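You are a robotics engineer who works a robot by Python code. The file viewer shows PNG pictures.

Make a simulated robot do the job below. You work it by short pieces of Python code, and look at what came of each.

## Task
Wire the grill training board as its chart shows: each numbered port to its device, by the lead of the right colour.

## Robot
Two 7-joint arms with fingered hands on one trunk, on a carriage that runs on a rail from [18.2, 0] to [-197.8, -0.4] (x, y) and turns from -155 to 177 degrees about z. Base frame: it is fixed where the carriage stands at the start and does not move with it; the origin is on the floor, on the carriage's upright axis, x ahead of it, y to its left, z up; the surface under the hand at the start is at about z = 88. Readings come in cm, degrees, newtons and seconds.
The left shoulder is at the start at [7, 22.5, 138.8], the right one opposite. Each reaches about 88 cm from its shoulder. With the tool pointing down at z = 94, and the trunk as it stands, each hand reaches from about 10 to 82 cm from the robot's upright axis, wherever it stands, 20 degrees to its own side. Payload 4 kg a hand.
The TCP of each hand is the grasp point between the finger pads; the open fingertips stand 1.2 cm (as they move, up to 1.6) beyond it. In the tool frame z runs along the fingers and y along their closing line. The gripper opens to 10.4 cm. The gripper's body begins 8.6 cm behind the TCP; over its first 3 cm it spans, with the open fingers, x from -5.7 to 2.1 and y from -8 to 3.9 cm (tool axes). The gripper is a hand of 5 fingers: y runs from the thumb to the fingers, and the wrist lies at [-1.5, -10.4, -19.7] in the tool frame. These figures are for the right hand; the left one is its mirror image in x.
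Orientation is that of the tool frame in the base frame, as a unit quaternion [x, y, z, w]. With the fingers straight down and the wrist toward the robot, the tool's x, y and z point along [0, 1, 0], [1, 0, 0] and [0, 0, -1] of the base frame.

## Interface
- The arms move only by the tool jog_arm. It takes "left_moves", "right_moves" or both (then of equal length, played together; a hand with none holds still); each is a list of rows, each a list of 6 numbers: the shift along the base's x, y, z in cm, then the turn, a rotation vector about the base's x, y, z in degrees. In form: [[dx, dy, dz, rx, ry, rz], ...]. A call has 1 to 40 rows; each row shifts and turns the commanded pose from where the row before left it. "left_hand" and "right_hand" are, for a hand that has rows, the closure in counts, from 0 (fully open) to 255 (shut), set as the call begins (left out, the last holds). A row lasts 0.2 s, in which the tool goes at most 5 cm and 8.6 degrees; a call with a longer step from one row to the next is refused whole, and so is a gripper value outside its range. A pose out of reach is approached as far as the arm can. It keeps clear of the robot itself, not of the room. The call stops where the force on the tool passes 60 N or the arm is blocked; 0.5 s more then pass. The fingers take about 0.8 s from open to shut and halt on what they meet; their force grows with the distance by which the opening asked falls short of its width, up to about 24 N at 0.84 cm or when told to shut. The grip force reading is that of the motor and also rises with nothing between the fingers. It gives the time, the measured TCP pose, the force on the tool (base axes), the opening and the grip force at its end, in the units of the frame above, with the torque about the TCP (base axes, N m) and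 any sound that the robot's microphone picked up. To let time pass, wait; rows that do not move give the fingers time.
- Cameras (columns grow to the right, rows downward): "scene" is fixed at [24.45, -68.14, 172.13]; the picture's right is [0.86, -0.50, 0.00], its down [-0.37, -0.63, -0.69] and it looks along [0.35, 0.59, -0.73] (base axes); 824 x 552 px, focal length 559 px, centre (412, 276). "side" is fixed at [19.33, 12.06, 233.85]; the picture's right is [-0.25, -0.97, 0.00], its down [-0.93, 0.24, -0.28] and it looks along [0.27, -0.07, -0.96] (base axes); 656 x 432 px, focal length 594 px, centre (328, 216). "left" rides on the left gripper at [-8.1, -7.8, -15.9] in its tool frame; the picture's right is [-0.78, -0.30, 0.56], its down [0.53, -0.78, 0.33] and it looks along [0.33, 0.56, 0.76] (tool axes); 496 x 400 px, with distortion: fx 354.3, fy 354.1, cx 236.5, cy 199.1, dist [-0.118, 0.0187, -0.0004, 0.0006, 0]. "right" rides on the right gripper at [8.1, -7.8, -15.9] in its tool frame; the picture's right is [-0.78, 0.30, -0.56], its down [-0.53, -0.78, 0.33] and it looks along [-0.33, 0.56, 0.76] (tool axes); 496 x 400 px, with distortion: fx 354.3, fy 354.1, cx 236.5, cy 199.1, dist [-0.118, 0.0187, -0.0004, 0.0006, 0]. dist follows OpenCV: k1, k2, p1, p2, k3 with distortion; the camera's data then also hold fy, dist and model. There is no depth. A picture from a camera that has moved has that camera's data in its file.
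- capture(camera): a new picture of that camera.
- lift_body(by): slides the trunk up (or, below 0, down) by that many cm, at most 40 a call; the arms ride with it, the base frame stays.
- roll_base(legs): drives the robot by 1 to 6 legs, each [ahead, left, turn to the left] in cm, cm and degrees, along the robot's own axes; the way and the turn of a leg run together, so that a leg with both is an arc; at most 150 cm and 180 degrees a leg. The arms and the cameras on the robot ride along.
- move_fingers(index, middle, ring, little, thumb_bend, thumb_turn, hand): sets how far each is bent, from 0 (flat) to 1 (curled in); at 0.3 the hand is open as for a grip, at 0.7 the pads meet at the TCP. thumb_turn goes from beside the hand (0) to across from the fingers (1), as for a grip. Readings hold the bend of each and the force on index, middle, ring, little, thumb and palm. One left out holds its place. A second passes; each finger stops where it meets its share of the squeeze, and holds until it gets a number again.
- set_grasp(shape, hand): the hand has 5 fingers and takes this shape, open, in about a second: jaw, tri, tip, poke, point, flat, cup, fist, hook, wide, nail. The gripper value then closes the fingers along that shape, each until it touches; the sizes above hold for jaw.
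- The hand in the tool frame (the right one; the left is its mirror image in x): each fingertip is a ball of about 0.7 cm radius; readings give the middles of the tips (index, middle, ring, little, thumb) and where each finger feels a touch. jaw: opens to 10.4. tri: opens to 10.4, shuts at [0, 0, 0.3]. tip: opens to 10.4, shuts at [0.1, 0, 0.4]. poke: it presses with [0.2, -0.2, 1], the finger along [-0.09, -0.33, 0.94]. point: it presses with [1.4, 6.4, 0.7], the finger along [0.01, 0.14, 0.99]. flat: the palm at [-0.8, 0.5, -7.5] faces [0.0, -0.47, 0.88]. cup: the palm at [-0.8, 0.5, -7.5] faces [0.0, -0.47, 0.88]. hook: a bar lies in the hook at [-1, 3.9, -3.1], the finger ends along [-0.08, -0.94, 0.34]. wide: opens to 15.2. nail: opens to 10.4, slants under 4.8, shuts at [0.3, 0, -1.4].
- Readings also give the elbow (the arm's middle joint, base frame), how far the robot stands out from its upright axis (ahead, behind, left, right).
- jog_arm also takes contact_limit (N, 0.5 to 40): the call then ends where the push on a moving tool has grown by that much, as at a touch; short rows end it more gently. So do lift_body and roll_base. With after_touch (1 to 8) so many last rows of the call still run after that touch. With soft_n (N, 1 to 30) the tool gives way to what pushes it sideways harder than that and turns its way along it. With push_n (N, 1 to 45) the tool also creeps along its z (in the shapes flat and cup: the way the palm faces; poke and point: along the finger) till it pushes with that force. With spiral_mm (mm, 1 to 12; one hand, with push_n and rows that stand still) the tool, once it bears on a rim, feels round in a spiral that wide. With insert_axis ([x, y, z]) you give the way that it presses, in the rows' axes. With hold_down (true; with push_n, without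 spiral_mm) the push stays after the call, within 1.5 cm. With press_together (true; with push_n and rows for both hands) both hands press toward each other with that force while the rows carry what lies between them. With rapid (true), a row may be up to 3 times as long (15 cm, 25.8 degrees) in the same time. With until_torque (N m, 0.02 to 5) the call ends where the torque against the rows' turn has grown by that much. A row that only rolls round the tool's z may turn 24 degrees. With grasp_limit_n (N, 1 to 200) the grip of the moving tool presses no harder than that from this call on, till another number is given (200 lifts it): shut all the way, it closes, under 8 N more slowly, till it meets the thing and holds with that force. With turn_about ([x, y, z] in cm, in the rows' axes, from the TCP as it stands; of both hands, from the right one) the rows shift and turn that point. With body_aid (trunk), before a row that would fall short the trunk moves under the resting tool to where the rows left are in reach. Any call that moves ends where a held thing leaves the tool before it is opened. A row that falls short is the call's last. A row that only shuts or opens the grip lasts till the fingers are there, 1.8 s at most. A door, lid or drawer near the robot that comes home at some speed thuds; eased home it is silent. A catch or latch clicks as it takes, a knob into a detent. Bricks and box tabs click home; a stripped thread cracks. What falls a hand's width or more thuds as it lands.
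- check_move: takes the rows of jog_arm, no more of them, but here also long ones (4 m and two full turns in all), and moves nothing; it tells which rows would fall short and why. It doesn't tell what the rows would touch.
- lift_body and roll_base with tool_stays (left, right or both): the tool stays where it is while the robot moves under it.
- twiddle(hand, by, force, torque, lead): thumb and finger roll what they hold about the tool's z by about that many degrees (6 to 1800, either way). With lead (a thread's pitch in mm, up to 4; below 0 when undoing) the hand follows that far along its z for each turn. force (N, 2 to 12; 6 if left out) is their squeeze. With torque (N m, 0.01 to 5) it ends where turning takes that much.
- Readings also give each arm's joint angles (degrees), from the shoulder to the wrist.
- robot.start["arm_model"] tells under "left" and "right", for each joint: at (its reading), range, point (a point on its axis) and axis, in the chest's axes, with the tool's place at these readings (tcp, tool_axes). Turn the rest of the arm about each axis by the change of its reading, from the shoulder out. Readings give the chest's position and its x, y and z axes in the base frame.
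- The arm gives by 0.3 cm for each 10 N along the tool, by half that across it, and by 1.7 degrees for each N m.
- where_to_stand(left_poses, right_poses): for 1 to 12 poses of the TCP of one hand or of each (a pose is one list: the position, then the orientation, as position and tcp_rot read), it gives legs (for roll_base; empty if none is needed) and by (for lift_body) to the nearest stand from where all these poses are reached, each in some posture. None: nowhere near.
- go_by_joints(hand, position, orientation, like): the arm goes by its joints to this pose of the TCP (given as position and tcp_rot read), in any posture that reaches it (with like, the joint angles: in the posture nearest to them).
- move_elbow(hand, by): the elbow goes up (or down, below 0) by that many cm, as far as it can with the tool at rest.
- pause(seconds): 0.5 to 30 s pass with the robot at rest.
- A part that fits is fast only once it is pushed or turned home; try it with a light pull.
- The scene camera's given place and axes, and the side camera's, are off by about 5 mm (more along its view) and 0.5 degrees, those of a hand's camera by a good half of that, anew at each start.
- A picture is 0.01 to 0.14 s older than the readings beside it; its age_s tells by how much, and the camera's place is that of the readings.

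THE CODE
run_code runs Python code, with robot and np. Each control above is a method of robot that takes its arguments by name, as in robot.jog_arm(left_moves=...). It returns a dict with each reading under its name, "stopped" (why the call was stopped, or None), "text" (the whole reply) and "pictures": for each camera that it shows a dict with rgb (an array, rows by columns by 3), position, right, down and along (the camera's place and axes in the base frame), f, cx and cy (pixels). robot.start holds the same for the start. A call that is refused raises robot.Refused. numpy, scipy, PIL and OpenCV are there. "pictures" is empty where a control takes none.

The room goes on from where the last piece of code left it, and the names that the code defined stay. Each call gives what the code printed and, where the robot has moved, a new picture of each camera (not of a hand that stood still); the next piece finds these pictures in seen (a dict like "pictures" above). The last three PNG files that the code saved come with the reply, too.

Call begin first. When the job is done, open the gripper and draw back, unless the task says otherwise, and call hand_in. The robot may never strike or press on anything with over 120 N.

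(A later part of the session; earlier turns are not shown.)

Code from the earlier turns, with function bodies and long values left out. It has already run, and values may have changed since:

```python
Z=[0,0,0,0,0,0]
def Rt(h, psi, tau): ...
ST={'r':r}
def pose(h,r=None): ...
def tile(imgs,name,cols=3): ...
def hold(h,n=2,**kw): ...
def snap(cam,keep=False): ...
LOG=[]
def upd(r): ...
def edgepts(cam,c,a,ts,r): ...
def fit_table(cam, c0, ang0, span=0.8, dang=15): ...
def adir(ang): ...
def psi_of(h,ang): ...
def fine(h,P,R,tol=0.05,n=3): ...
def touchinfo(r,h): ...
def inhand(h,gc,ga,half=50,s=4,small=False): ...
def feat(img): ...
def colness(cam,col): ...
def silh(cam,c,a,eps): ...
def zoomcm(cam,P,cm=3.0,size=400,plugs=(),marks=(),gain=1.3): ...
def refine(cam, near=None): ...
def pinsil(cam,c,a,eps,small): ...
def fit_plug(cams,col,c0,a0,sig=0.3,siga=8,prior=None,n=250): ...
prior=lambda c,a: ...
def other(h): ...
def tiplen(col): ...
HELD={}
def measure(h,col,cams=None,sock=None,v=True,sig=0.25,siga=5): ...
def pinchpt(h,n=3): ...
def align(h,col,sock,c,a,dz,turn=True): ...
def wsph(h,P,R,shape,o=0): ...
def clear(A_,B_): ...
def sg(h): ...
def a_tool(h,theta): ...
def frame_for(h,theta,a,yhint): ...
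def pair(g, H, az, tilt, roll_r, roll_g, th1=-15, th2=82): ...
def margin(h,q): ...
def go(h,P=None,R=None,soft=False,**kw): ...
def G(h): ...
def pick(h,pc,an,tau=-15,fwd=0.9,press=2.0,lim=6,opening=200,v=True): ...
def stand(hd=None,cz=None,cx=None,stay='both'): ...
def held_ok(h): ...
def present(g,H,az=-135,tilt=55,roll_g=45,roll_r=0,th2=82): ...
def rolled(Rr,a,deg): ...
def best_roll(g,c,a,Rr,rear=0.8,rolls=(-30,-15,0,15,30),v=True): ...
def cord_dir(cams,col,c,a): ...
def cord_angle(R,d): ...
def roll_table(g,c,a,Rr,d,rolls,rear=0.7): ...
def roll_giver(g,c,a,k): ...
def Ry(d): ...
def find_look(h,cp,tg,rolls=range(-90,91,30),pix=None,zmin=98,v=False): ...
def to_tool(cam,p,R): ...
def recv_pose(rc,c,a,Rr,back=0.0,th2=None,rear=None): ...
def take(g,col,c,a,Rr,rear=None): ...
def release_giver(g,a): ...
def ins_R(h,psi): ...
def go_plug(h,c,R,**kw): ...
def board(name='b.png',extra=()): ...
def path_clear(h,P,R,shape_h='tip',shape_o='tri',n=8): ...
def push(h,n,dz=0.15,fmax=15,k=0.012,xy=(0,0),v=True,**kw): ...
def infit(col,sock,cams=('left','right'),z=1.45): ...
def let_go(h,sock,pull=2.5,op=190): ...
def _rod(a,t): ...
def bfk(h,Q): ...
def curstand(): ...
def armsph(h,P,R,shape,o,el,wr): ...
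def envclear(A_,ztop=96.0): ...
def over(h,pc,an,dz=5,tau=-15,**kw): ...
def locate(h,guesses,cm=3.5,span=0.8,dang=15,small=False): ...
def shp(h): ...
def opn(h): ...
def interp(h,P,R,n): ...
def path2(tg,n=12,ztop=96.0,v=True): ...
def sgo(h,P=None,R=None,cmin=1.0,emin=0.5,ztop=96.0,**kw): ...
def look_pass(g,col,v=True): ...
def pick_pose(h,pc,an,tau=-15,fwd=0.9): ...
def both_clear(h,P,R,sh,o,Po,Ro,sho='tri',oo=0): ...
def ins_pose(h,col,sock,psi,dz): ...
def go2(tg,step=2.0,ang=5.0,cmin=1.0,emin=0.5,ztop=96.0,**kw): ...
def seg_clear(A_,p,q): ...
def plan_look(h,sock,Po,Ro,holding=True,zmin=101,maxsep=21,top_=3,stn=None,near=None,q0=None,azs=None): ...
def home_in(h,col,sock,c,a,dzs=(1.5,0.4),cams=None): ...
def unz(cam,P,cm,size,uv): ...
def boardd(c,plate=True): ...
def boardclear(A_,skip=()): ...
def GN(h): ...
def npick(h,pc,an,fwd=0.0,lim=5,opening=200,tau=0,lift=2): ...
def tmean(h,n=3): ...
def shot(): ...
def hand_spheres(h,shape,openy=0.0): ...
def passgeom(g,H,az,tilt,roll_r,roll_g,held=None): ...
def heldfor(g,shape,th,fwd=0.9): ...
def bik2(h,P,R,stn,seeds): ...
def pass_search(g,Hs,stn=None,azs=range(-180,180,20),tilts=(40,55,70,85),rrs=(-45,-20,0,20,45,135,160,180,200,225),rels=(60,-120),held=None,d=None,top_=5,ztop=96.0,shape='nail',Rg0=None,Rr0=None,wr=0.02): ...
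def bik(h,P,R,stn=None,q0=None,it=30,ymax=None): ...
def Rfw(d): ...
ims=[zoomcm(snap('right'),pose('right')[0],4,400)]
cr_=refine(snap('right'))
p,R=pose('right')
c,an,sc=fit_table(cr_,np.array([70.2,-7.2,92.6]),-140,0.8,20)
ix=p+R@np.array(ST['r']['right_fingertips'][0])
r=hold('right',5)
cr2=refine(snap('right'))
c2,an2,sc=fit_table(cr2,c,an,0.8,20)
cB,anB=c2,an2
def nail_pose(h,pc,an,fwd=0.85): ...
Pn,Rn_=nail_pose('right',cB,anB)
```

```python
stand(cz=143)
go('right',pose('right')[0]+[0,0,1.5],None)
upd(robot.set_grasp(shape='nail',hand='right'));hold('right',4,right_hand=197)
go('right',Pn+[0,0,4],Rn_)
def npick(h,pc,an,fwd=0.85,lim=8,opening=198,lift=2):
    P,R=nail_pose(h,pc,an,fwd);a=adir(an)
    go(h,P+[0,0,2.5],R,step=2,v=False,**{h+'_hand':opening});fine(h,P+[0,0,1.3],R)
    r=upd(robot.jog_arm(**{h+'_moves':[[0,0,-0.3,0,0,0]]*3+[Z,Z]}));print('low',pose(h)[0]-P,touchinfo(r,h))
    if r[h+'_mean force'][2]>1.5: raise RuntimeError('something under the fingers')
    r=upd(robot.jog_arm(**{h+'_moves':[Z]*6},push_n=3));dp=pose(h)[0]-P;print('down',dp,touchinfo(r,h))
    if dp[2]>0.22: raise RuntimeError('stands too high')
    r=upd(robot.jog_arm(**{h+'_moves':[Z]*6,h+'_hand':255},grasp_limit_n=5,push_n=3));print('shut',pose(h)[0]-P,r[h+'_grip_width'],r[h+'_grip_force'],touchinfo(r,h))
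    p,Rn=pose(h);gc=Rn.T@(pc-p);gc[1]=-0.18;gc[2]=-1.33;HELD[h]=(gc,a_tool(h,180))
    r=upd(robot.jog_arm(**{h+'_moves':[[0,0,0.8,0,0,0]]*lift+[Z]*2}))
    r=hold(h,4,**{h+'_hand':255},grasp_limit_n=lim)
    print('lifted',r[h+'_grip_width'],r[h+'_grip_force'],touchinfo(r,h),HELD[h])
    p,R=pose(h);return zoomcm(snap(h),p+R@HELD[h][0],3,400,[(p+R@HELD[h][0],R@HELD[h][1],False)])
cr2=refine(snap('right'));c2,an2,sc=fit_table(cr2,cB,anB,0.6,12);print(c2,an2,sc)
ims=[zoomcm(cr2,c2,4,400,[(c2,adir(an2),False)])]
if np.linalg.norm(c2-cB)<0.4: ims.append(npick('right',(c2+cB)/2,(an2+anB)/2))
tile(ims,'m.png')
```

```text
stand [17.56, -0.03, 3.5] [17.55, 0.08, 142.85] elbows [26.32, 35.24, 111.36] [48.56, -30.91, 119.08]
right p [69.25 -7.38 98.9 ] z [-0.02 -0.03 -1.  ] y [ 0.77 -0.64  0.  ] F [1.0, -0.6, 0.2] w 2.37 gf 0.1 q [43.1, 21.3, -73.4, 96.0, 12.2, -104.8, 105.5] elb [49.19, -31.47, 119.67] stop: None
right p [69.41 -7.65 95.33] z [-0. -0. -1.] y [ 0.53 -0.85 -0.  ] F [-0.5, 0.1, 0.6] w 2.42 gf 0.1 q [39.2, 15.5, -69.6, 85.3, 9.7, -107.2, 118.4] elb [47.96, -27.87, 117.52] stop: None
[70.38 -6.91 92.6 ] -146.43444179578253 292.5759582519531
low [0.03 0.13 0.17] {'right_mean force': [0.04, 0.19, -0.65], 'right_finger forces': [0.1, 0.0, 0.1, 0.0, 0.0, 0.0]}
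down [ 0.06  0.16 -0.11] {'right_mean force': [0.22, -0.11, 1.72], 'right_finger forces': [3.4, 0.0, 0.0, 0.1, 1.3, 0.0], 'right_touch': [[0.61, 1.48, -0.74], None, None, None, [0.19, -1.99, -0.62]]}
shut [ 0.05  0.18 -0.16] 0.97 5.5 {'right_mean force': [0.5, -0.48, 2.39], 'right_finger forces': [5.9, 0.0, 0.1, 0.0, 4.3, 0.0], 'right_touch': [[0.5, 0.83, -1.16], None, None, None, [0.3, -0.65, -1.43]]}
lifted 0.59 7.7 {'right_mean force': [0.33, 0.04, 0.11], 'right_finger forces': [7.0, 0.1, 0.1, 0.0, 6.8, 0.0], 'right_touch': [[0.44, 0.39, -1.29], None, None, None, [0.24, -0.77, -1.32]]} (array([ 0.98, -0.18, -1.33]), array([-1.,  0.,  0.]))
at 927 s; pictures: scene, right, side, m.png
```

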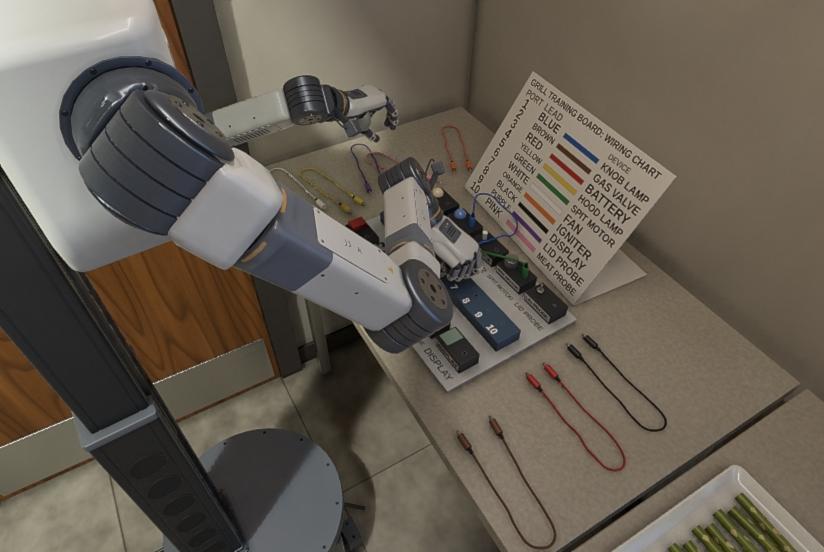

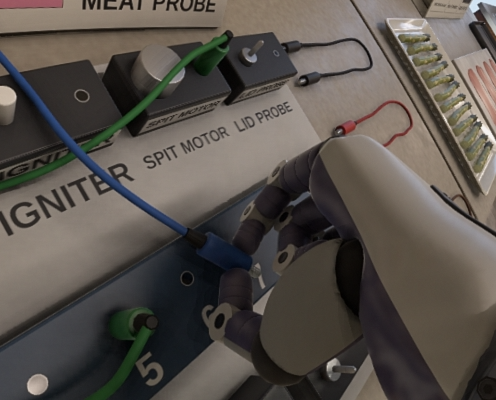

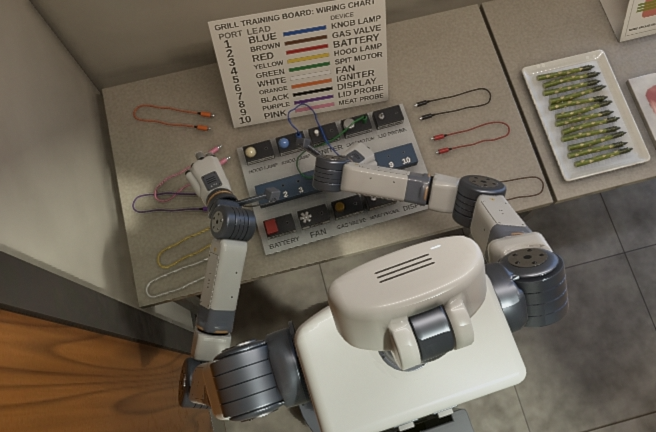

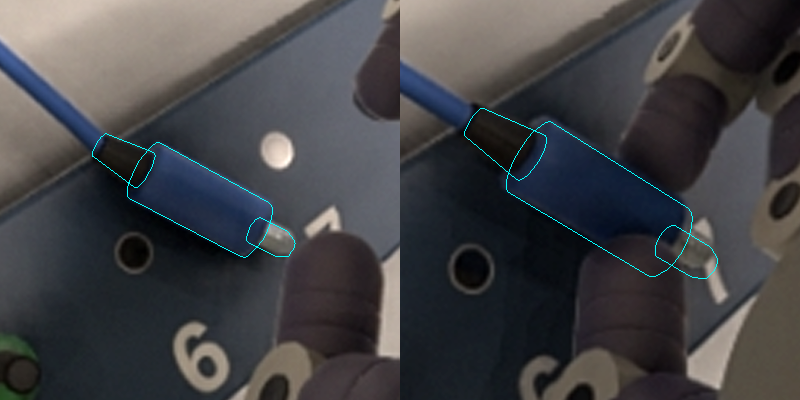

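```python
for rel in(-150,-135,-125,-115,-105):
    print(rel,[round(float(min(clear(wsph('right',Pg,Rg,'nail'),wsph('left',*recv_pose('left',np.array([70,0,104.]),a,Rr,rear=rear),'tri',o)) for o in(-0.1,0.4,0.9))),2) for a,Pg,Rg,Pr,Rr in[passgeom('right',[70,0,104],-120,55,0,-rel)] for rear in(0.55,0.7,0.85)])
for stn in[(17.6,143,3),(17.6,135,0)]:
    out=pass_search('right',[(70,0,104)],stn,azs=range(-180,-79,15),rrs=(-20,-10,0,10,20,35),rels=(-122,),d=[0.8,0,-0.55],top_=4,Rg0=pose('right')[1])
```

```text
-150 [-0.15, -0.01, 0.14]
-135 [-0.17, -0.02, 0.12]
-125 [-0.08, 0.07, 0.21]
-115 [-0.03, 0.07, 0.17]
-105 [-0.16, -0.06, 0.05]
2.6 (array([ 70.,   0., 104.]), -135, 70, 35, 157) marg 27 env 6.3 ley 28 cord 3 far 2.3 rot 34 94 [ 35.  22. -56. 102.  22. -88. 108.] [ 35.   8. -27.  52. 104. -79. -61.]
2.6 (array([ 70.,   0., 104.]), -135, 55, 35, 157) marg 36 env 5.8 ley 30 cord 1 far 2.3 rot 45 85 [ 19.  20. -43. 107.  10. -73. 101.] [ 33.  13. -32.  66.  95. -72. -57.]
2.7 (array([ 70.,   0., 104.]), -150, 55, 20, 142) marg 32 env 5.1 ley 28 cord 5 far 2.3 rot 51 86 [ 19.  22. -42. 106.  19. -71. 109.] [ 41.   9. -36.  58.  90. -81. -50.]
2.7 (array([ 70.,   0., 104.]), -135, 40, 35, 157) marg 37 env 4.7 ley 32 cord 1 far 2.3 rot 58 78 [  4.  14. -30. 107.   5. -53.  90.] [ 33.  17. -38.  78.  85. -65. -52.]
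2.6 (array([ 70.,   0., 104.]), -135, 55, 35, 157) marg 31 env 5.8 ley 32 cord 1 far 2.3 rot 45 85 [ 31.  22. -50. 113.  19. -83. 106.] [ 33.  18. -28.  81.  94. -73. -43.]
2.7 (array([ 70.,   0., 104.]), -150, 55, 20, 142) marg 32 env 5.1 ley 30 cord 5 far 2.3 rot 51 86 [ 31.  23. -47. 112.  27. -81. 115.] [ 42.  15. -33.  73.  91. -83. -36.]
2.7 (array([ 70.,   0., 104.]), -135, 40, 35, 157) marg 29 env 4.7 ley 34 cord 1 far 2.3 rot 58 78 [ 15.  18. -37. 115.   9. -66.  97.] [ 35.  21. -33.  90.  83. -70. -39.]
2.7 (array([ 70.,   0., 104.]), -150, 70, 20, 142) marg 25 env 6.0 ley 31 cord 7 far 2.3 rot 42 94 [ 48.  24. -59. 105.  44. -90. 123.] [ 47.  18. -44.  60. 112. -81. -39.]
at 927 s; pictures: none, as the robot has not moved
```

```python
_cn=colness if '_cn' not in globals() else _cn
def colness(cam,col):
    m=_cn(cam,col)
    if col=='blue':
        f=cam['rgb'].astype(np.float32)+8;m=m*np.clip((f[...,1]/f[...,0]-1.0)/0.25,0,1)
    return m
a,Pg,Rg,Pr,Rr=passgeom('right',[70,0,104],-135,50,30,150)
go('right',pose('right')[0]+[0,1,4],None,step=1.5,v=False)
sgo('right',Pg,Rg,step=2,ang=5);held_ok('right')
sgo('left',Pr-12*Rr[:,2]+[0,3,0],Rr,left_hand=183)
sgo('left',Pr-6*Rr[:,2],Rr)
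c,a,d,ims=look_pass('right','blue');tile(ims,'m.png')
def roll_table(g,c,a,Rr,d,rolls,rear=0.7):
    rc=other(g);A_=wsph(g,*pose(g),shp(g));out=[]
    for k in rolls:
        P,R=recv_pose(rc,c,a,rolled(Rr,a,k),rear=rear)
        cl=min(clear(A_,wsph(rc,P,R,'tri',o)) for o in(-0.1,0.4,0.9));o=bik(rc,P,R)
        print(k,'clr %.2f'%cl,'cord %.0f %.0f'%cord_angle(R,d),'marg %.0f'%o['marg'][0],end=' | ');out.append((k,cl))
    print();return out
roll_table('right',c,a,Rr,d,range(-20,21,10),0.7);
```

```text
path: hands 5.5 (end 15.4) | right marg 6 ely -27 env [ 9.4  1.4 18.9 49. ]
right p [ 69.58   0.43 102.47] z [ 0.04  0.75 -0.66] y [ 0.84 -0.38 -0.38] F [0.2, 0.5, -0.4] w 0.59 gf 8.0 q [28.0, 32.6, -56.4, 106.4, 22.4, -58.1, 111.3] elb [41.76, -37.94, 117.52] stop: None
right gf 8.1 touch [[0.48, 0.46, -1.29], None, None, None, [0.29, -0.77, -1.36]]
path: hands 11.0 (end 11.0) | left marg 28 ely 39 env [16.  10.4 20.9  6.7]
left p [ 73.01   9.26 114.73] z [-0.22 -0.48 -0.85] y [ 0.38 -0.84  0.38] F [0.0, -0.3, 0.4] w 2.85 gf 0.1 q [38.1, 17.4, -20.6, 77.1, 87.2, -84.8, -42.0] elb [44.18, 33.94, 118.65] stop: None
path: hands 4.0 (end 4.0) | left marg 31 ely 34 env [19.7 11.7 20.4 11.5]
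left p [ 71.56   3.45 109.51] z [-0.22 -0.49 -0.84] y [ 0.38 -0.84  0.39] F [-0.3, 0.6, 0.7] w 2.85 gf 0.1 q [33.7, 12.3, -24.2, 76.0, 82.8, -78.3, -44.3] elb [42.87, 30.32, 116.1] stop: None
meas tip [ 68.63  -1.36 102.74] axis [-0.51 -0.74 -0.44]  [[17.9, 5.0, 3.3], [14.4, 2.7, 2.1]] nref [7, 2] tool [ 0.74 -0.34 -0.97] [-0.96  0.02 -0.28] gf 8.1
c [ 69.78   0.29 103.74] cord [ 0.58  0.57 -0.59] 1.2 angle to rear 63
-20 clr -0.01 cord -5 95 marg 35 | -10 clr -0.00 cord -14 95 marg 34 | 0 clr -0.14 cord -22 96 marg 32 | 10 clr -0.26 cord -31 98 marg 31 | 20 clr -0.38 cord -40 100 marg 30 |
at 948 s; pictures: scene, right, left, side, m.png
```

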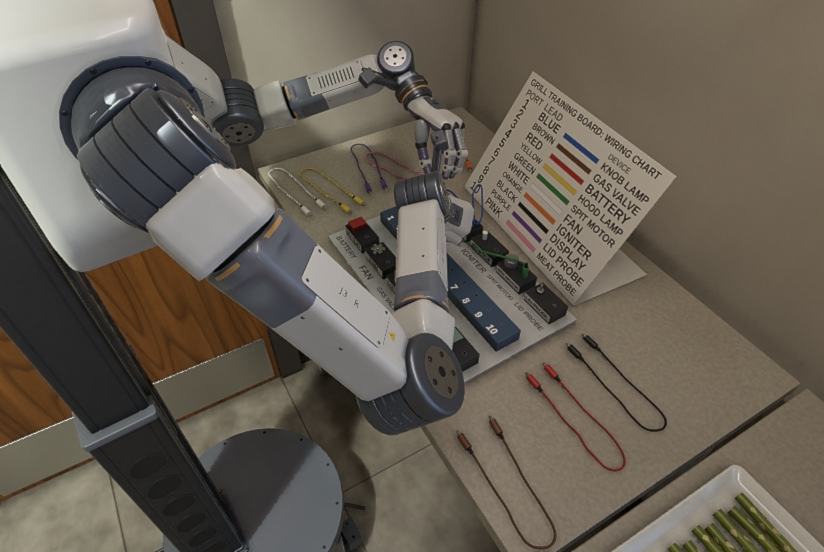

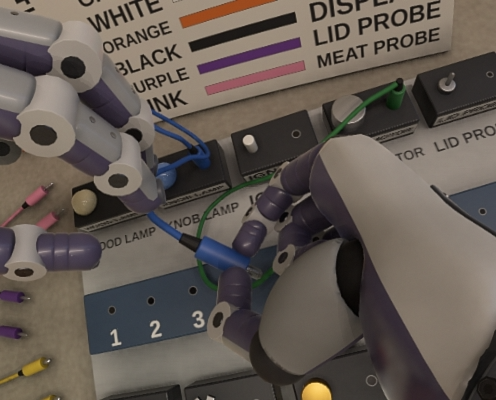

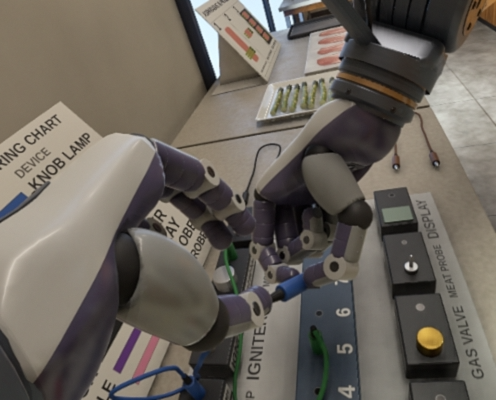

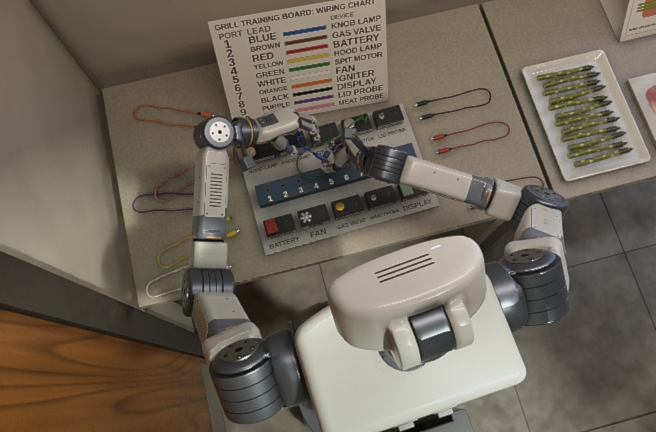

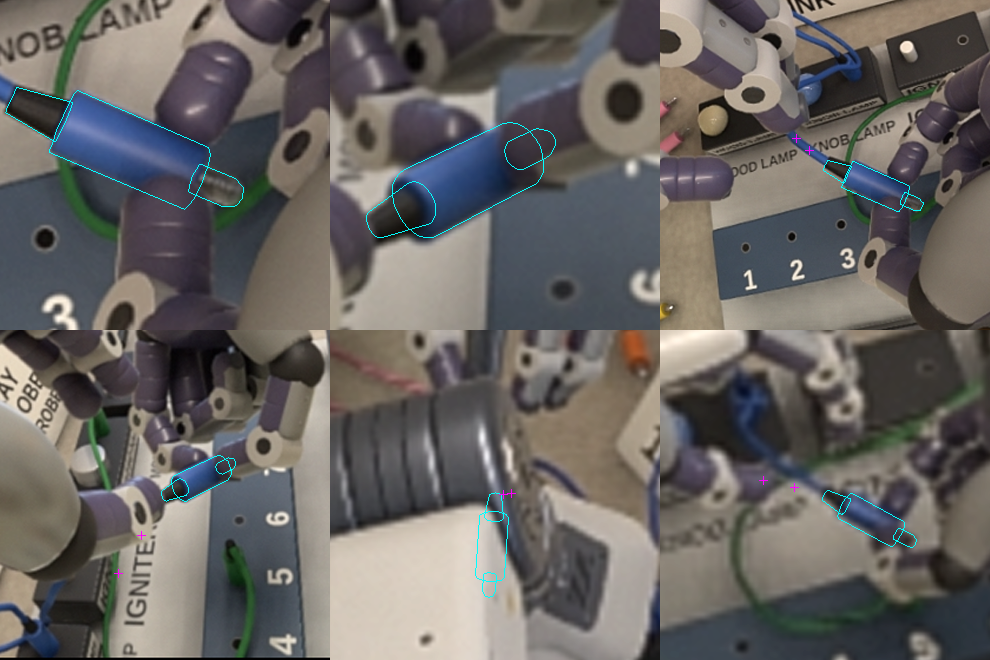

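```python
def take(g,col,c,a,Rr,rear=0.65,remeasure=True):
    rc=other(g);small=col in('purple','pink');P,R=recv_pose(rc,c,a,Rr,rear=rear);ims=[]
    go(rc,P-2.5*R[:,2],R,step=1.0,v=False)
    if remeasure:
        c2,a2,tip,ims=measure(g,col,[g,rc],sig=0.15,siga=3);print('moved',(c2-c).round(2))
        if np.linalg.norm(c2-c)>0.6: tile(ims,'m.png');raise RuntimeError('plug moved')
        c,a=c2,a2;P,R=recv_pose(rc,c,a,Rr,rear=rear)
    print('clr %.2f'%min(clear(wsph(g,*pose(g),shp(g)),wsph(rc,P,R,'tri',o)) for o in(-0.1,0.4,0.9)))
    go(rc,P-1.2*R[:,2],R,step=0.7,v=False);go(rc,P,R,step=0.4,v=False);fine(rc,P,R);r=hold(rc,1)
    if r.get(rc+'_touch'): print('touching before closing',r[rc+'_touch'],r[rc+'_finger forces'])
    ims.append(zoomcm(snap(rc),c,3,330,[(c,a,small)]))
    r=hold(rc,7,**{rc+'_hand':255},grasp_limit_n=6);t=r.get(rc+'_touch');print('closed',r[rc+'_finger forces'],t,'giver',r[g+'_finger forces'],r.get(g+'_touch'))
    ims+=[zoomcm(snap(rc),c,3,330),zoomcm(snap(g),c,3,330)]
    p,Rn=pose(rc);HELD[rc]=(Rn.T@(c-p),Rn.T@a)
    ok=bool(t and all(t[i] is not None for i in(0,1,4)) and abs(t[0][1]-t[1][1])<0.35)
    return ok,c,a,ims
ok,c,a,ims=take('right','blue',c,a,rolled(Rr,a,-14),0.7);print(ok);tile(ims,'m.png')
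```

```text
meas tip [ 68.58  -1.34 102.99] axis [-0.57 -0.74 -0.35]  [[18.5, 4.4, 3.4], [10.6, 2.8, 3.0]] nref [6, 3] tool [ 0.82 -0.29 -0.97] [-0.94 -0.06 -0.35] gf 7.9
moved [0.08 0.04 0.04]
clr -0.02
closed [2.7, 3.5, 0.0, 0.1, 5.2, 0.0] [[-0.52, 0.15, 0.56], [0.56, 0.41, 0.41], None, None, [0.1, -0.75, 0.33]] giver [7.2, 0.0, 0.0, 0.0, 6.5, 0.0] [[0.2, 0.42, -1.0], None, None, None, [0.19, -0.75, -1.21]]
True
at 959 s; pictures: scene, left, side, m.png
```

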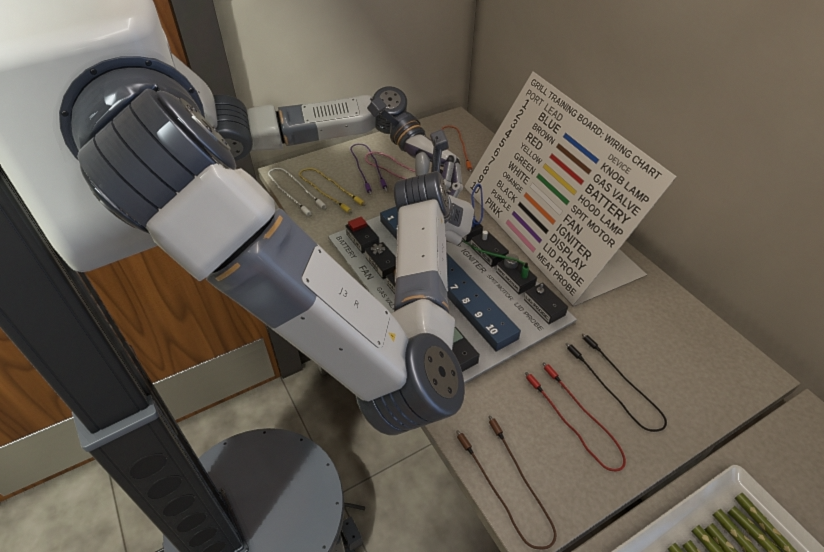

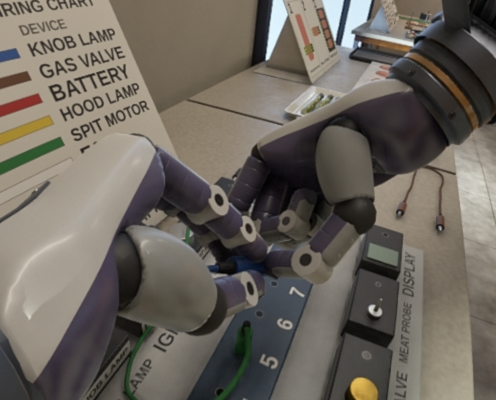

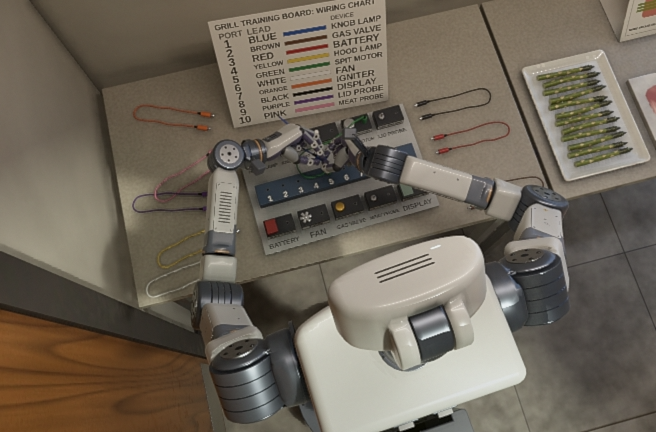

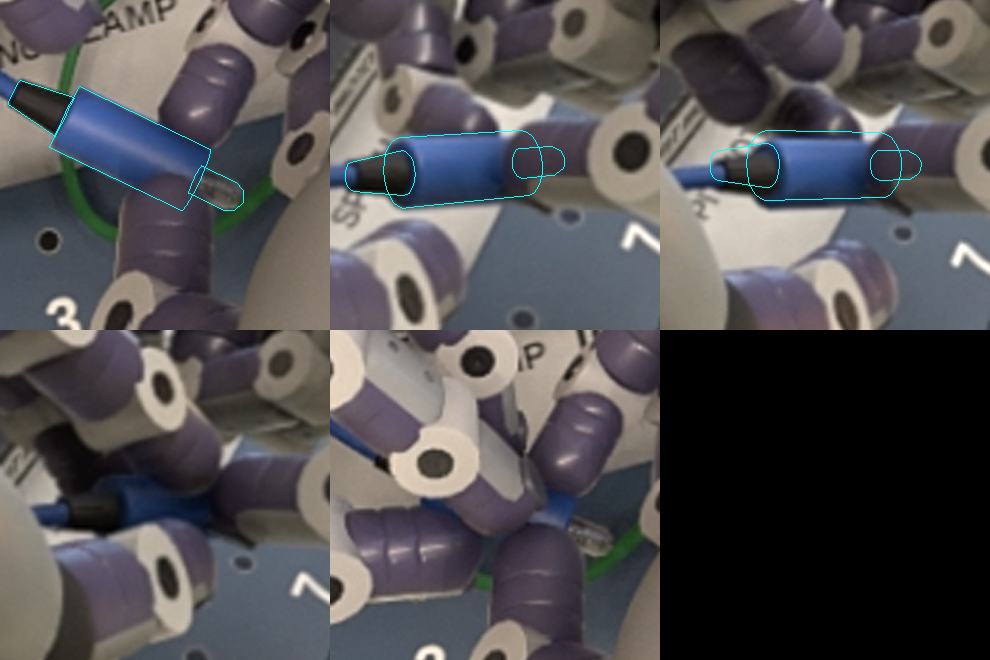

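```python
def release_giver(g,a):
    rc=other(g);r=hold(g,4,**{g+'_hand':200});print('released',r[rc+'_grip_force'],r[rc+'_finger forces'],r.get(rc+'_touch'))
    p,Rn=pose(g);go(g,p+1.5*a,None,step=0.75,v=False);go(g,p+3*a-2.5*Rn[:,2],None,step=1.5,v=False)
    go(g,p+4*a-6*Rn[:,2],None,step=2,v=False);r=ST['r'];print('held',r[rc+'_grip_force'],r[rc+'_finger forces'],r.get(rc+'_touch'))
release_giver('right',a)
c,a,tip,ims=measure('left','blue',['left','right']);tile(ims,'m.png')
for psi in(0,15,30):
    PL,RL=ins_pose('left','blue','p1',psi,0.5);o=bik('left',[PL,PL+[0,0,8]],RL,None,[39,19,-63,107,1,-90,49],it=50);print(psi,o['q'].round(),o['marg'].round(),o['el'].round())
PL,RL=ins_pose('left','blue','p1',15,0.5)
lk=plan_look('right','p1',PL,RL,holding=False,zmin=100,top_=5)
```

```text
released 4.3 [2.4, 3.8, 0.0, 0.1, 5.3, 0.0] [[-0.59, 0.1, 0.55], [0.54, 0.45, 0.24], None, None, [0.1, -0.73, 0.3]]
held 3.7 [2.2, 3.1, 0.0, 0.0, 4.7, 0.0] [[-0.5, 0.17, 0.52], [0.56, 0.37, 0.41], None, None, [0.18, -0.54, 0.45]]
meas tip [ 68.62  -1.13 102.63] axis [-0.54 -0.74 -0.4 ]  [[6.3, 3.7, 1.3], [8.9, 7.9, 1.4]] nref [6, 8] tool [-0.11 -0.04  1.03] [-0.33  0.01  0.94] gf 4.1
0 [[ 32.  22. -65.  95.  -2. -84.  52.]
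 [ 38.  24. -63. 105.   5. -95.  50.]] [31. 20.] [[ 41.  35. 116.]
 [ 43.  36. 119.]]
15 [[ 32.  28. -66.  99.   2. -73.  41.]
 [ 34.  28. -58. 109.   7. -85.  34.]] [42. 30.] [[ 40.  38. 117.]
 [ 40.  38. 118.]]
30 [[ 24.  28. -54. 101.   6. -63.  19.]
 [ 26.  28. -47. 111.  11. -76.  13.]] [43. 33.] [[ 36.  38. 115.]
 [ 37.  38. 116.]]
4.9 [ 72.8  -1.8 102.7] (36, -55, 28, 120) sin 0.90 occ 0.5 env 2.2 clr 9.5 [ 51.  17. -57.  38. 107. -89.  69.]
5.1 [ 70.    2.3 102.7] (32, -55, 36, 120) sin 0.86 occ 0.1 env 2.6 clr 5.4 [ 47.  20. -58.  58.  97. -81.  87.]
5.4 [ 73.   -2.1 102.1] (36, -55, 36, 90) sin 0.86 occ 0.1 env 2.1 clr 9.7 [ 53.  17. -61.  38. 106. -83.  43.]
5.5 [ 68.   -1.5 103.7] (36, -70, 36, 120) sin 0.75 occ 0.6 env 3.8 clr 7.8 [ 37.  33. -53.  79.  96. -68.  89.]
5.5 [ 73.   -2.3 102. ] (36, -55, 36, 120) sin 0.86 occ 0.1 env 3.0 clr 9.7 [ 51.  23. -60.  62.  86. -84. 100.]
at 965 s; pictures: scene, right, side, m.png
```

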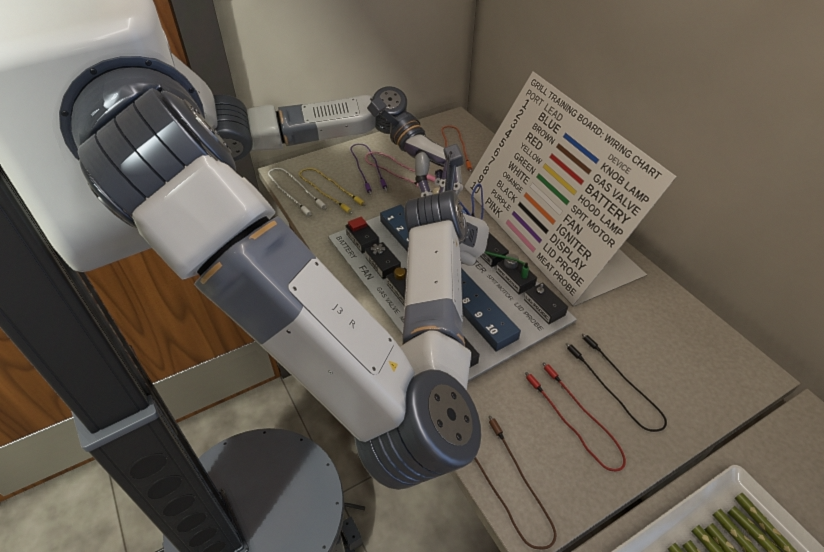

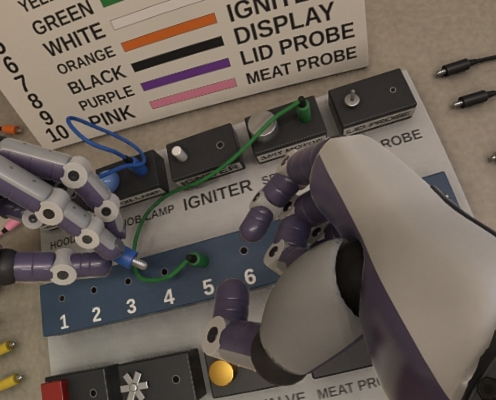

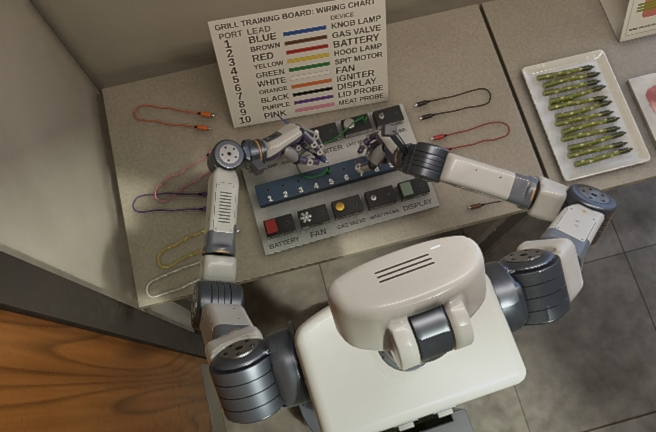

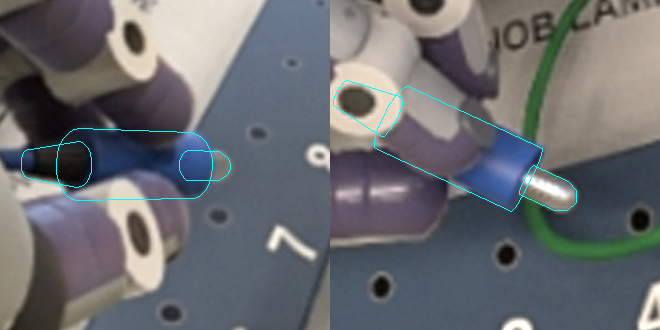

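```python
sgo('left',PL+[-1,-1,9],RL,step=2,ang=5);held_ok('left')
sgo('right',lk[3][1],lk[3][2])
go('left',PL+[0,0,3],RL,step=1.5)
c_,a_,tip,ims=measure('left','blue',['left','right'],'p1')
c_,a_,ims2=home_in('left','blue','p1',c_,a_,(0.8,0.3));tile(ims+ims2,'m.png',2)
```

```text
path: hands 7.3 (end 11.3) | left marg 27 ely 37 env [14.8  6.8 17.4  9. ]
left p [ 68.38  13.16 104.82] z [ 0.08  0.32 -0.94] y [ 0.96 -0.27 -0.01] F [0.5, 0.0, 0.3] w 0.25 gf 4.3 q [24.8, 20.4, -47.0, 111.3, -0.3, -88.2, 23.8] elb [37.27, 34.6, 114.16] stop: None
left gf 4.4 touch [[-0.38, 0.13, 0.58], [0.65, 0.51, 0.3], None, None, [0.13, -0.66, 0.38]]
path: hands 10.9 (end 10.9) | right marg 27 ely -37 env [11.2  3.2 17.5 57.9]
right p [ 68.05  -1.51 103.53] z [-0.36  0.93 -0.08] y [ 0.18 -0.02 -0.98] F [0.7, -0.9, -0.7] w 2.28 gf 0.0 q [35.5, 31.6, -49.4, 78.4, 94.0, -70.5, 88.4] elb [45.12, -37.31, 119.4] stop: None
left p [69.53 14.32 98.86] z [ 0.08  0.32 -0.94] y [ 0.97 -0.26 -0.01] F [-0.5, -0.2, 0.0] w 0.25 gf 4.4 q [21.6, 21.1, -47.7, 102.9, -2.9, -77.5, 25.7] elb [35.52, 34.29, 113.62] stop: None
meas tip [69.2  14.66 95.77] axis [-0.05  0.08 -1.  ] ('off', array([-0.26,  0.16,  3.77])) [[8.3, 4.8, 2.1], [0.2, 7.4, -0.2]] nref [6, 9] tool [-0.17 -0.26  0.82] [-0.27 -0.07  0.96] gf 4.5
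meas tip [69.46 14.65 92.71] axis [ 0.02  0.03 -1.  ] ('off', array([0.01, 0.14, 0.71])) [[7.3, 3.6, 2.1], [3.4, 2.3, -0.5]] nref [6, 8] tool [-0.11 -0.21  0.83] [-0.23 -0.05  0.97] gf 3.9
meas tip [69.42 14.56 92.26] axis [-0.01  0.   -1.  ] ('off', array([-0.04,  0.06,  0.26])) [[7.3, 4.2, 2.1], [4.2, 4.8, -0.6]] nref [6, 8] tool [-0.17 -0.19  0.94] [-0.24 -0.07  0.97] gf 4.1
at 994 s; pictures: scene, right, left, side, m.png
```

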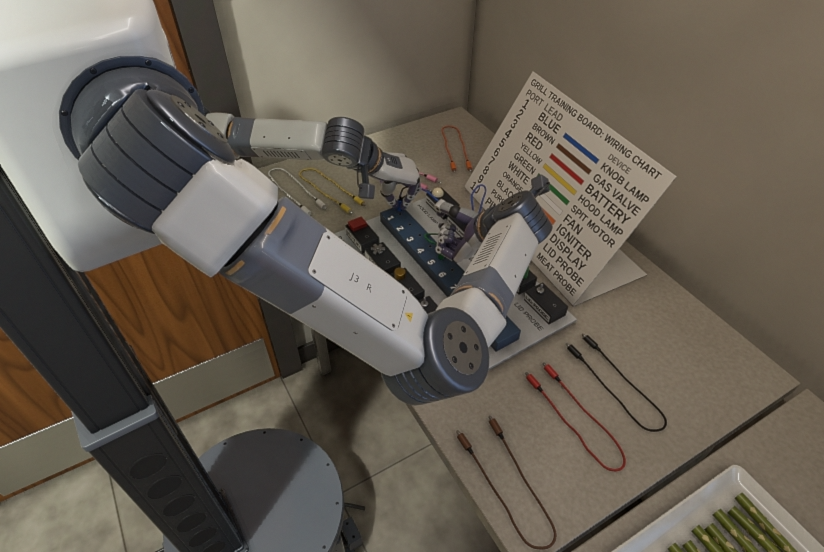

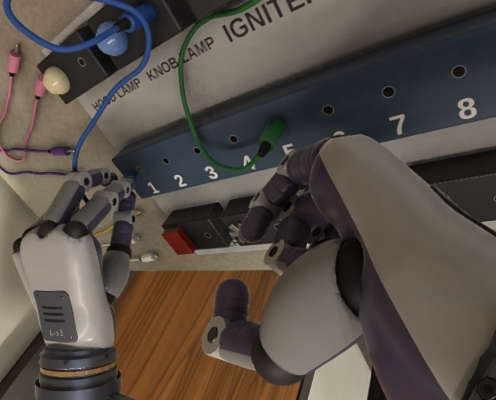

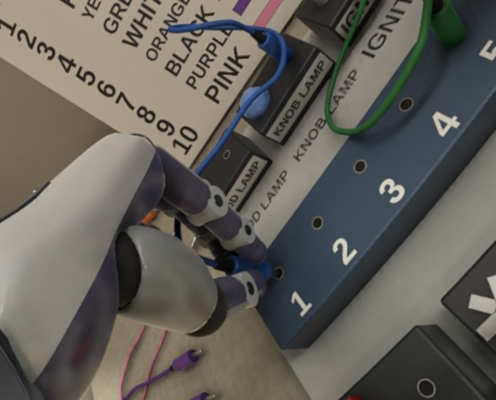

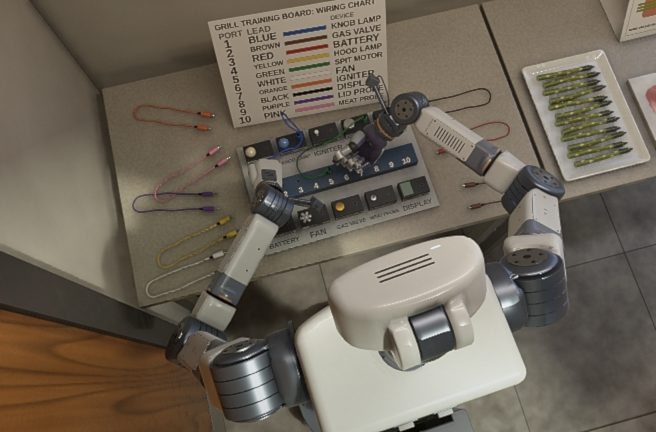

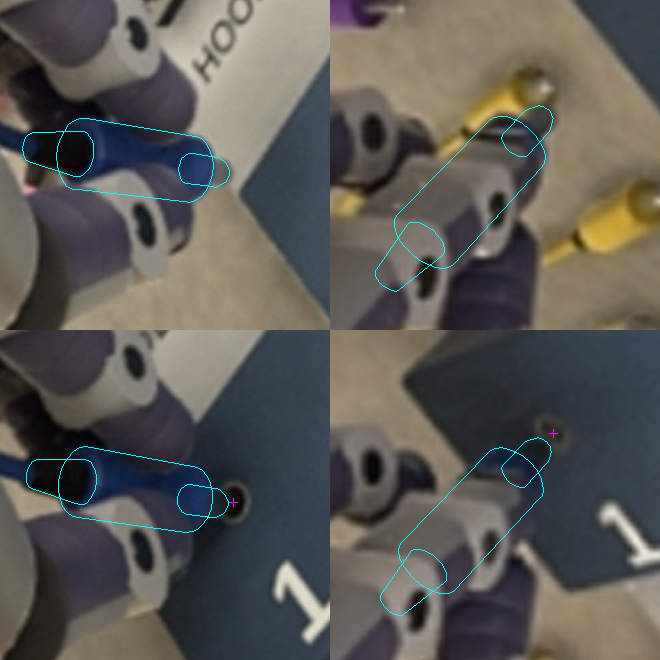

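```python
PL,RL=pose('left')
lk=plan_look('right','p1',PL,RL,holding=False,zmin=100,top_=4,azs=(-115,-105,-95,-85))
sgo('right',lk[0][1],lk[0][2])
c_,a_,tip,ims=measure('left','blue',['left','right'],'p1');tile(ims,'m.png')
```

```text
5.5 [ 64.1  -1.4 102.5] (36, -85, 36, 120) sin 0.67 occ 1.2 env 2.4 clr 6.3 [ 23.  38. -48.  95.  85. -53.  93.]
6.3 [ 75.1   6.4 100.2] (28, -95, 28, -30) sin 0.64 occ 1.6 env 2.2 clr 3.3 [  36.    6.  -26.   42.  108.  -72. -100.]
6.4 [ 74.6   1.7 100.6] (32, -95, 20, -30) sin 0.71 occ 1.8 env 2.3 clr 7.0 [  35.    7.  -19.   36.  112.  -82. -108.]
6.6 [ 77.1   4.7 102.6] (32, -85, 36, -30) sin 0.67 occ 1.2 env 4.7 clr 5.7 [ 46.   6. -31.  34. 105. -77. -88.]
path: hands 7.5 (end 7.5) | right marg 45 ely -37 env [10.3  2.3 17.4 58. ]
right p [ 64.01  -1.22 102.63] z [-0.22  0.97 -0.1 ] y [ 0.35 -0.02 -0.94] F [-0.2, -0.4, -0.2] w 2.28 gf 0.1 q [24.2, 39.0, -49.2, 95.1, 85.7, -52.2, 93.1] elb [39.48, -41.18, 118.49] stop: None
meas tip [69.45 14.6  92.2 ] axis [-0.02 -0.   -1.  ] ('off', array([-0.01,  0.09,  0.2 ])) [[7.5, 3.8, 1.7], [4.8, 4.5, 0.7]] nref [6, 7] tool [-0.12 -0.16  1.01] [-0.24 -0.07  0.97] gf 3.9
at 1002 s; pictures: scene, right, side, m.png
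```

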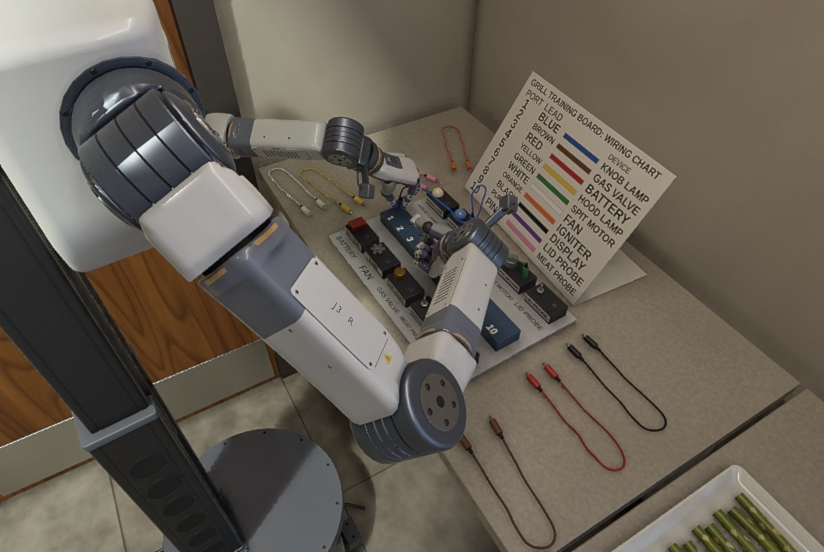

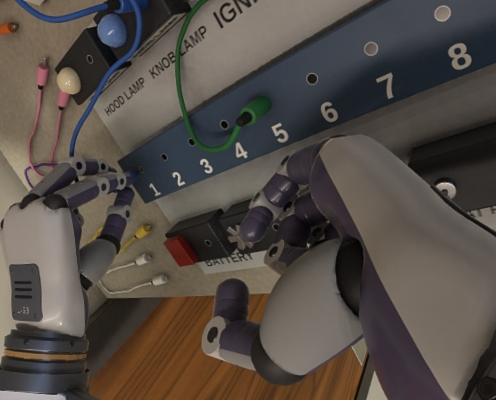

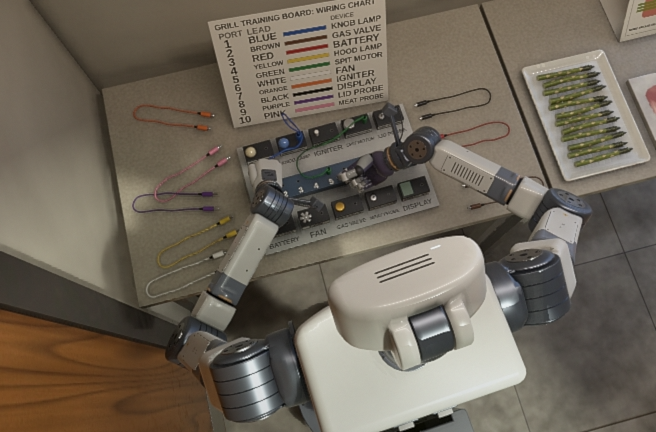

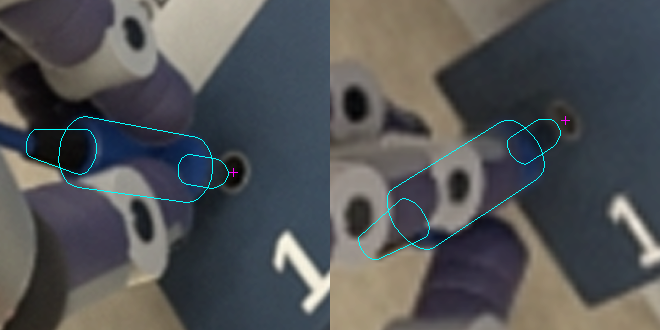

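```python
def seat(h,col,sock,xy=(0,0),f1=4.0,f2=13.5,lim=12):
    s=push(h,14,0.13,f1,xy=xy,v=False);z1=pose(h)[0][2];print('entered',pose(h)[0],touchinfo(ST['r'],h))
    if not s: s=push(h,14,0.15,f2,**{h+'_hand':255},grasp_limit_n=lim)
    print('snap' if s else 'NO SNAP')
    if s: print('held pull',let_go(h,sock))
    return s
s=seat('left','blue','p1',xy=(0,-0.07))
c,a,ims=infit('blue','p1',z=1.4);tile(ims,'m.png')
```

```text
entered [69.49 14.24 94.94] {'left_mean force': [-0.13, 0.02, 4.77], 'left_finger forces': [1.9, 6.4, 0.0, 0.0, 7.2, 0.0], 'left_touch': [[-0.25, -0.13, 0.5], [0.7, 0.61, 0.39], None, None, [0.16, -0.61, 0.48]]}
0 [69.71 14.29 94.72] F [-0.33  0.15  4.66] ff [0.0, 9.8, 13.4] t [None, [0.64, 0.57, 0.39], [0.01, -0.57, 0.44]]
1 [69.63 14.31 94.77] F [-0.43 -0.28  6.53] ff [0.0, 10.0, 14.0] t [None, [0.75, 0.58, 0.44], [0.06, -0.48, 0.43]]
2 [69.65 14.3  94.74] F [-0.94  0.21  7.19] ff [0.0, 10.2, 14.5] t [None, [0.68, 0.62, 0.38], [0.18, -0.49, 0.38]]
3 [69.57 14.13 94.66] F [-1.32 -0.18  8.59] ff [0.0, 10.4, 14.6] t [None, [0.74, 0.52, 0.43], [0.14, -0.55, 0.39]]
4 [69.72 14.26 94.5 ] F [-1.96  0.03 11.42] ff [0.0, 10.6, 16.2] t [None, [0.7, 0.58, 0.51], [0.12, -0.62, 0.41]]
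5 [69.63 14.26 94.56] F [-1.52 -0.21 12.18] ff [0.0, 10.6, 16.6] t [None, [0.68, 0.54, 0.4], [0.09, -0.6, 0.37]]
6 [69.57 14.17 94.46] F [-1.9  -0.26 15.  ] ff [0.0, 11.3, 16.5] t [None, [0.7, 0.64, 0.41], [0.15, -0.47, 0.38]]
NO SNAP
centre [0.13 0.04 1.59] axis [-0.02  0.11 -0.99] gap 0.29 [[2.1, 5.4, 3.0], [6.3, 4.5, 1.2]]
at 1019 s; pictures: scene, left, side, m.png
```

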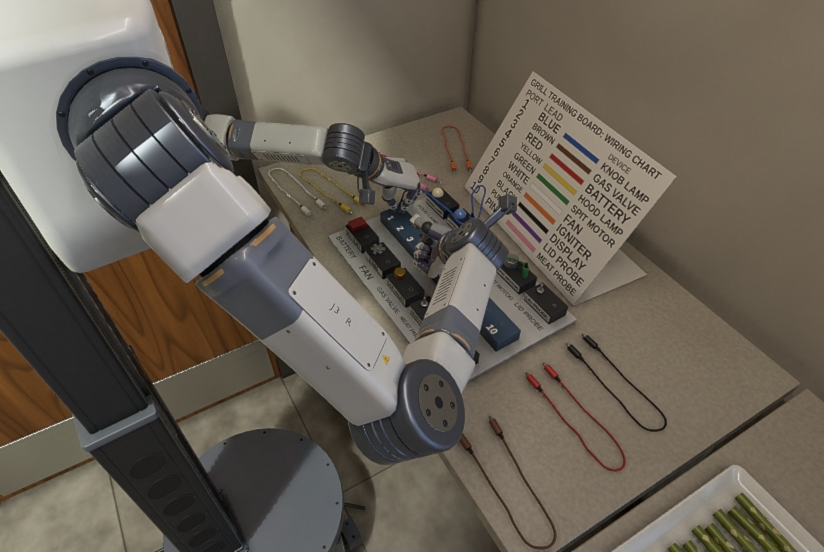

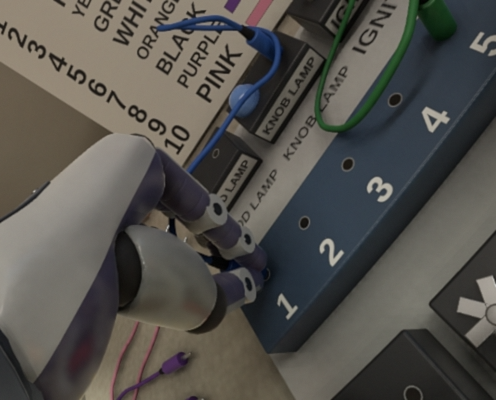

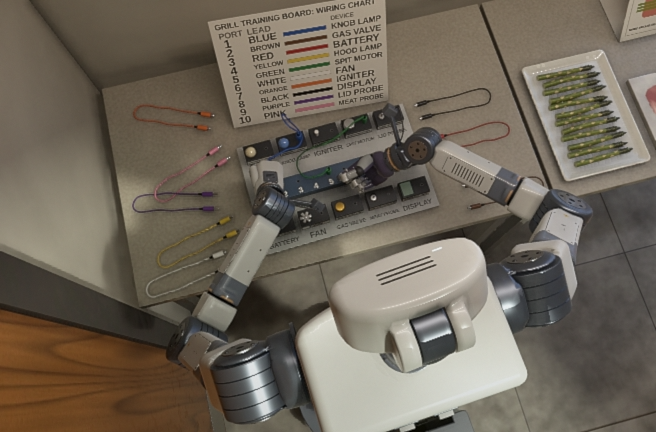

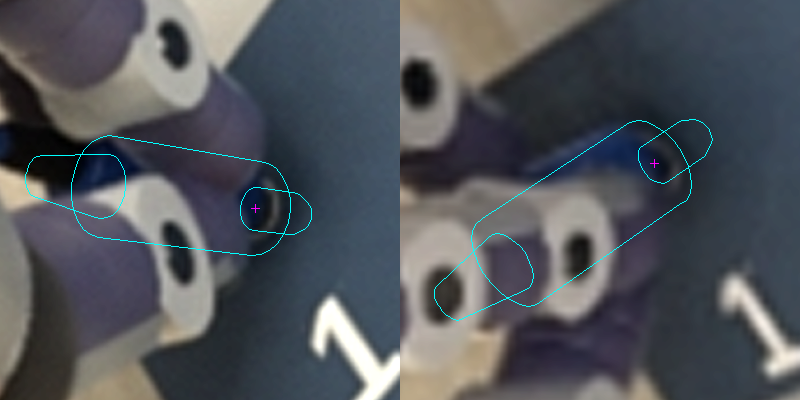

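```python
def nudge(h,d,n=1,w=(0,0,0),about=None):
    for k in range(n):
        n0=len(LOG);kw={} if about is None else dict(turn_about=list(map(float,about-pose(h)[0])))
        r=upd(robot.jog_arm(**{h+'_moves':[[*map(float,d),*map(float,w)]]+[Z]*3},**kw));t=r.get(h+'_touch')
        print(pose(h)[0],'F',r[h+'_mean force'],[r[h+'_finger forces'][j] for j in(0,1,4)],None if not t else [t[j] for j in(0,1,4)])
        if any('snap' in l[1] for l in LOG[n0:]): return True
    return False
s=nudge('left',(-0.08,0,0.15),2) or nudge('left',(-0.08,0,0),2)
print(s)
c,a,ims=infit('blue','p1',z=1.5);tile(ims,'m.png')
```

```text
[69.57 14.19 94.46] F [-1.53, 0.06, 12.37] [0.0, 11.0, 16.3] [None, [0.72, 0.54, 0.39], [0.09, -0.43, 0.41]]
[69.49 14.31 94.52] F [-0.01, -0.04, 10.28] [0.0, 11.3, 14.1] [None, [0.65, 0.65, 0.43], [0.06, -0.48, 0.28]]
[69.5  14.31 94.52] F [0.52, 0.14, 8.98] [0.0, 11.3, 14.2] [None, [0.72, 0.61, 0.38], [0.16, -0.51, 0.34]]
[69.41 14.3  94.38] F [1.52, 0.32, 8.46] [0.0, 11.6, 13.4] [None, [0.71, 0.59, 0.41], [0.05, -0.55, 0.31]]
False
centre [ 0.   -0.02  1.69] axis [ 0.06  0.07 -1.  ] gap 0.39 [[1.4, 7.6, 3.0], [6.7, 3.8, 1.2]]
at 1022 s; pictures: scene, side, m.png
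```

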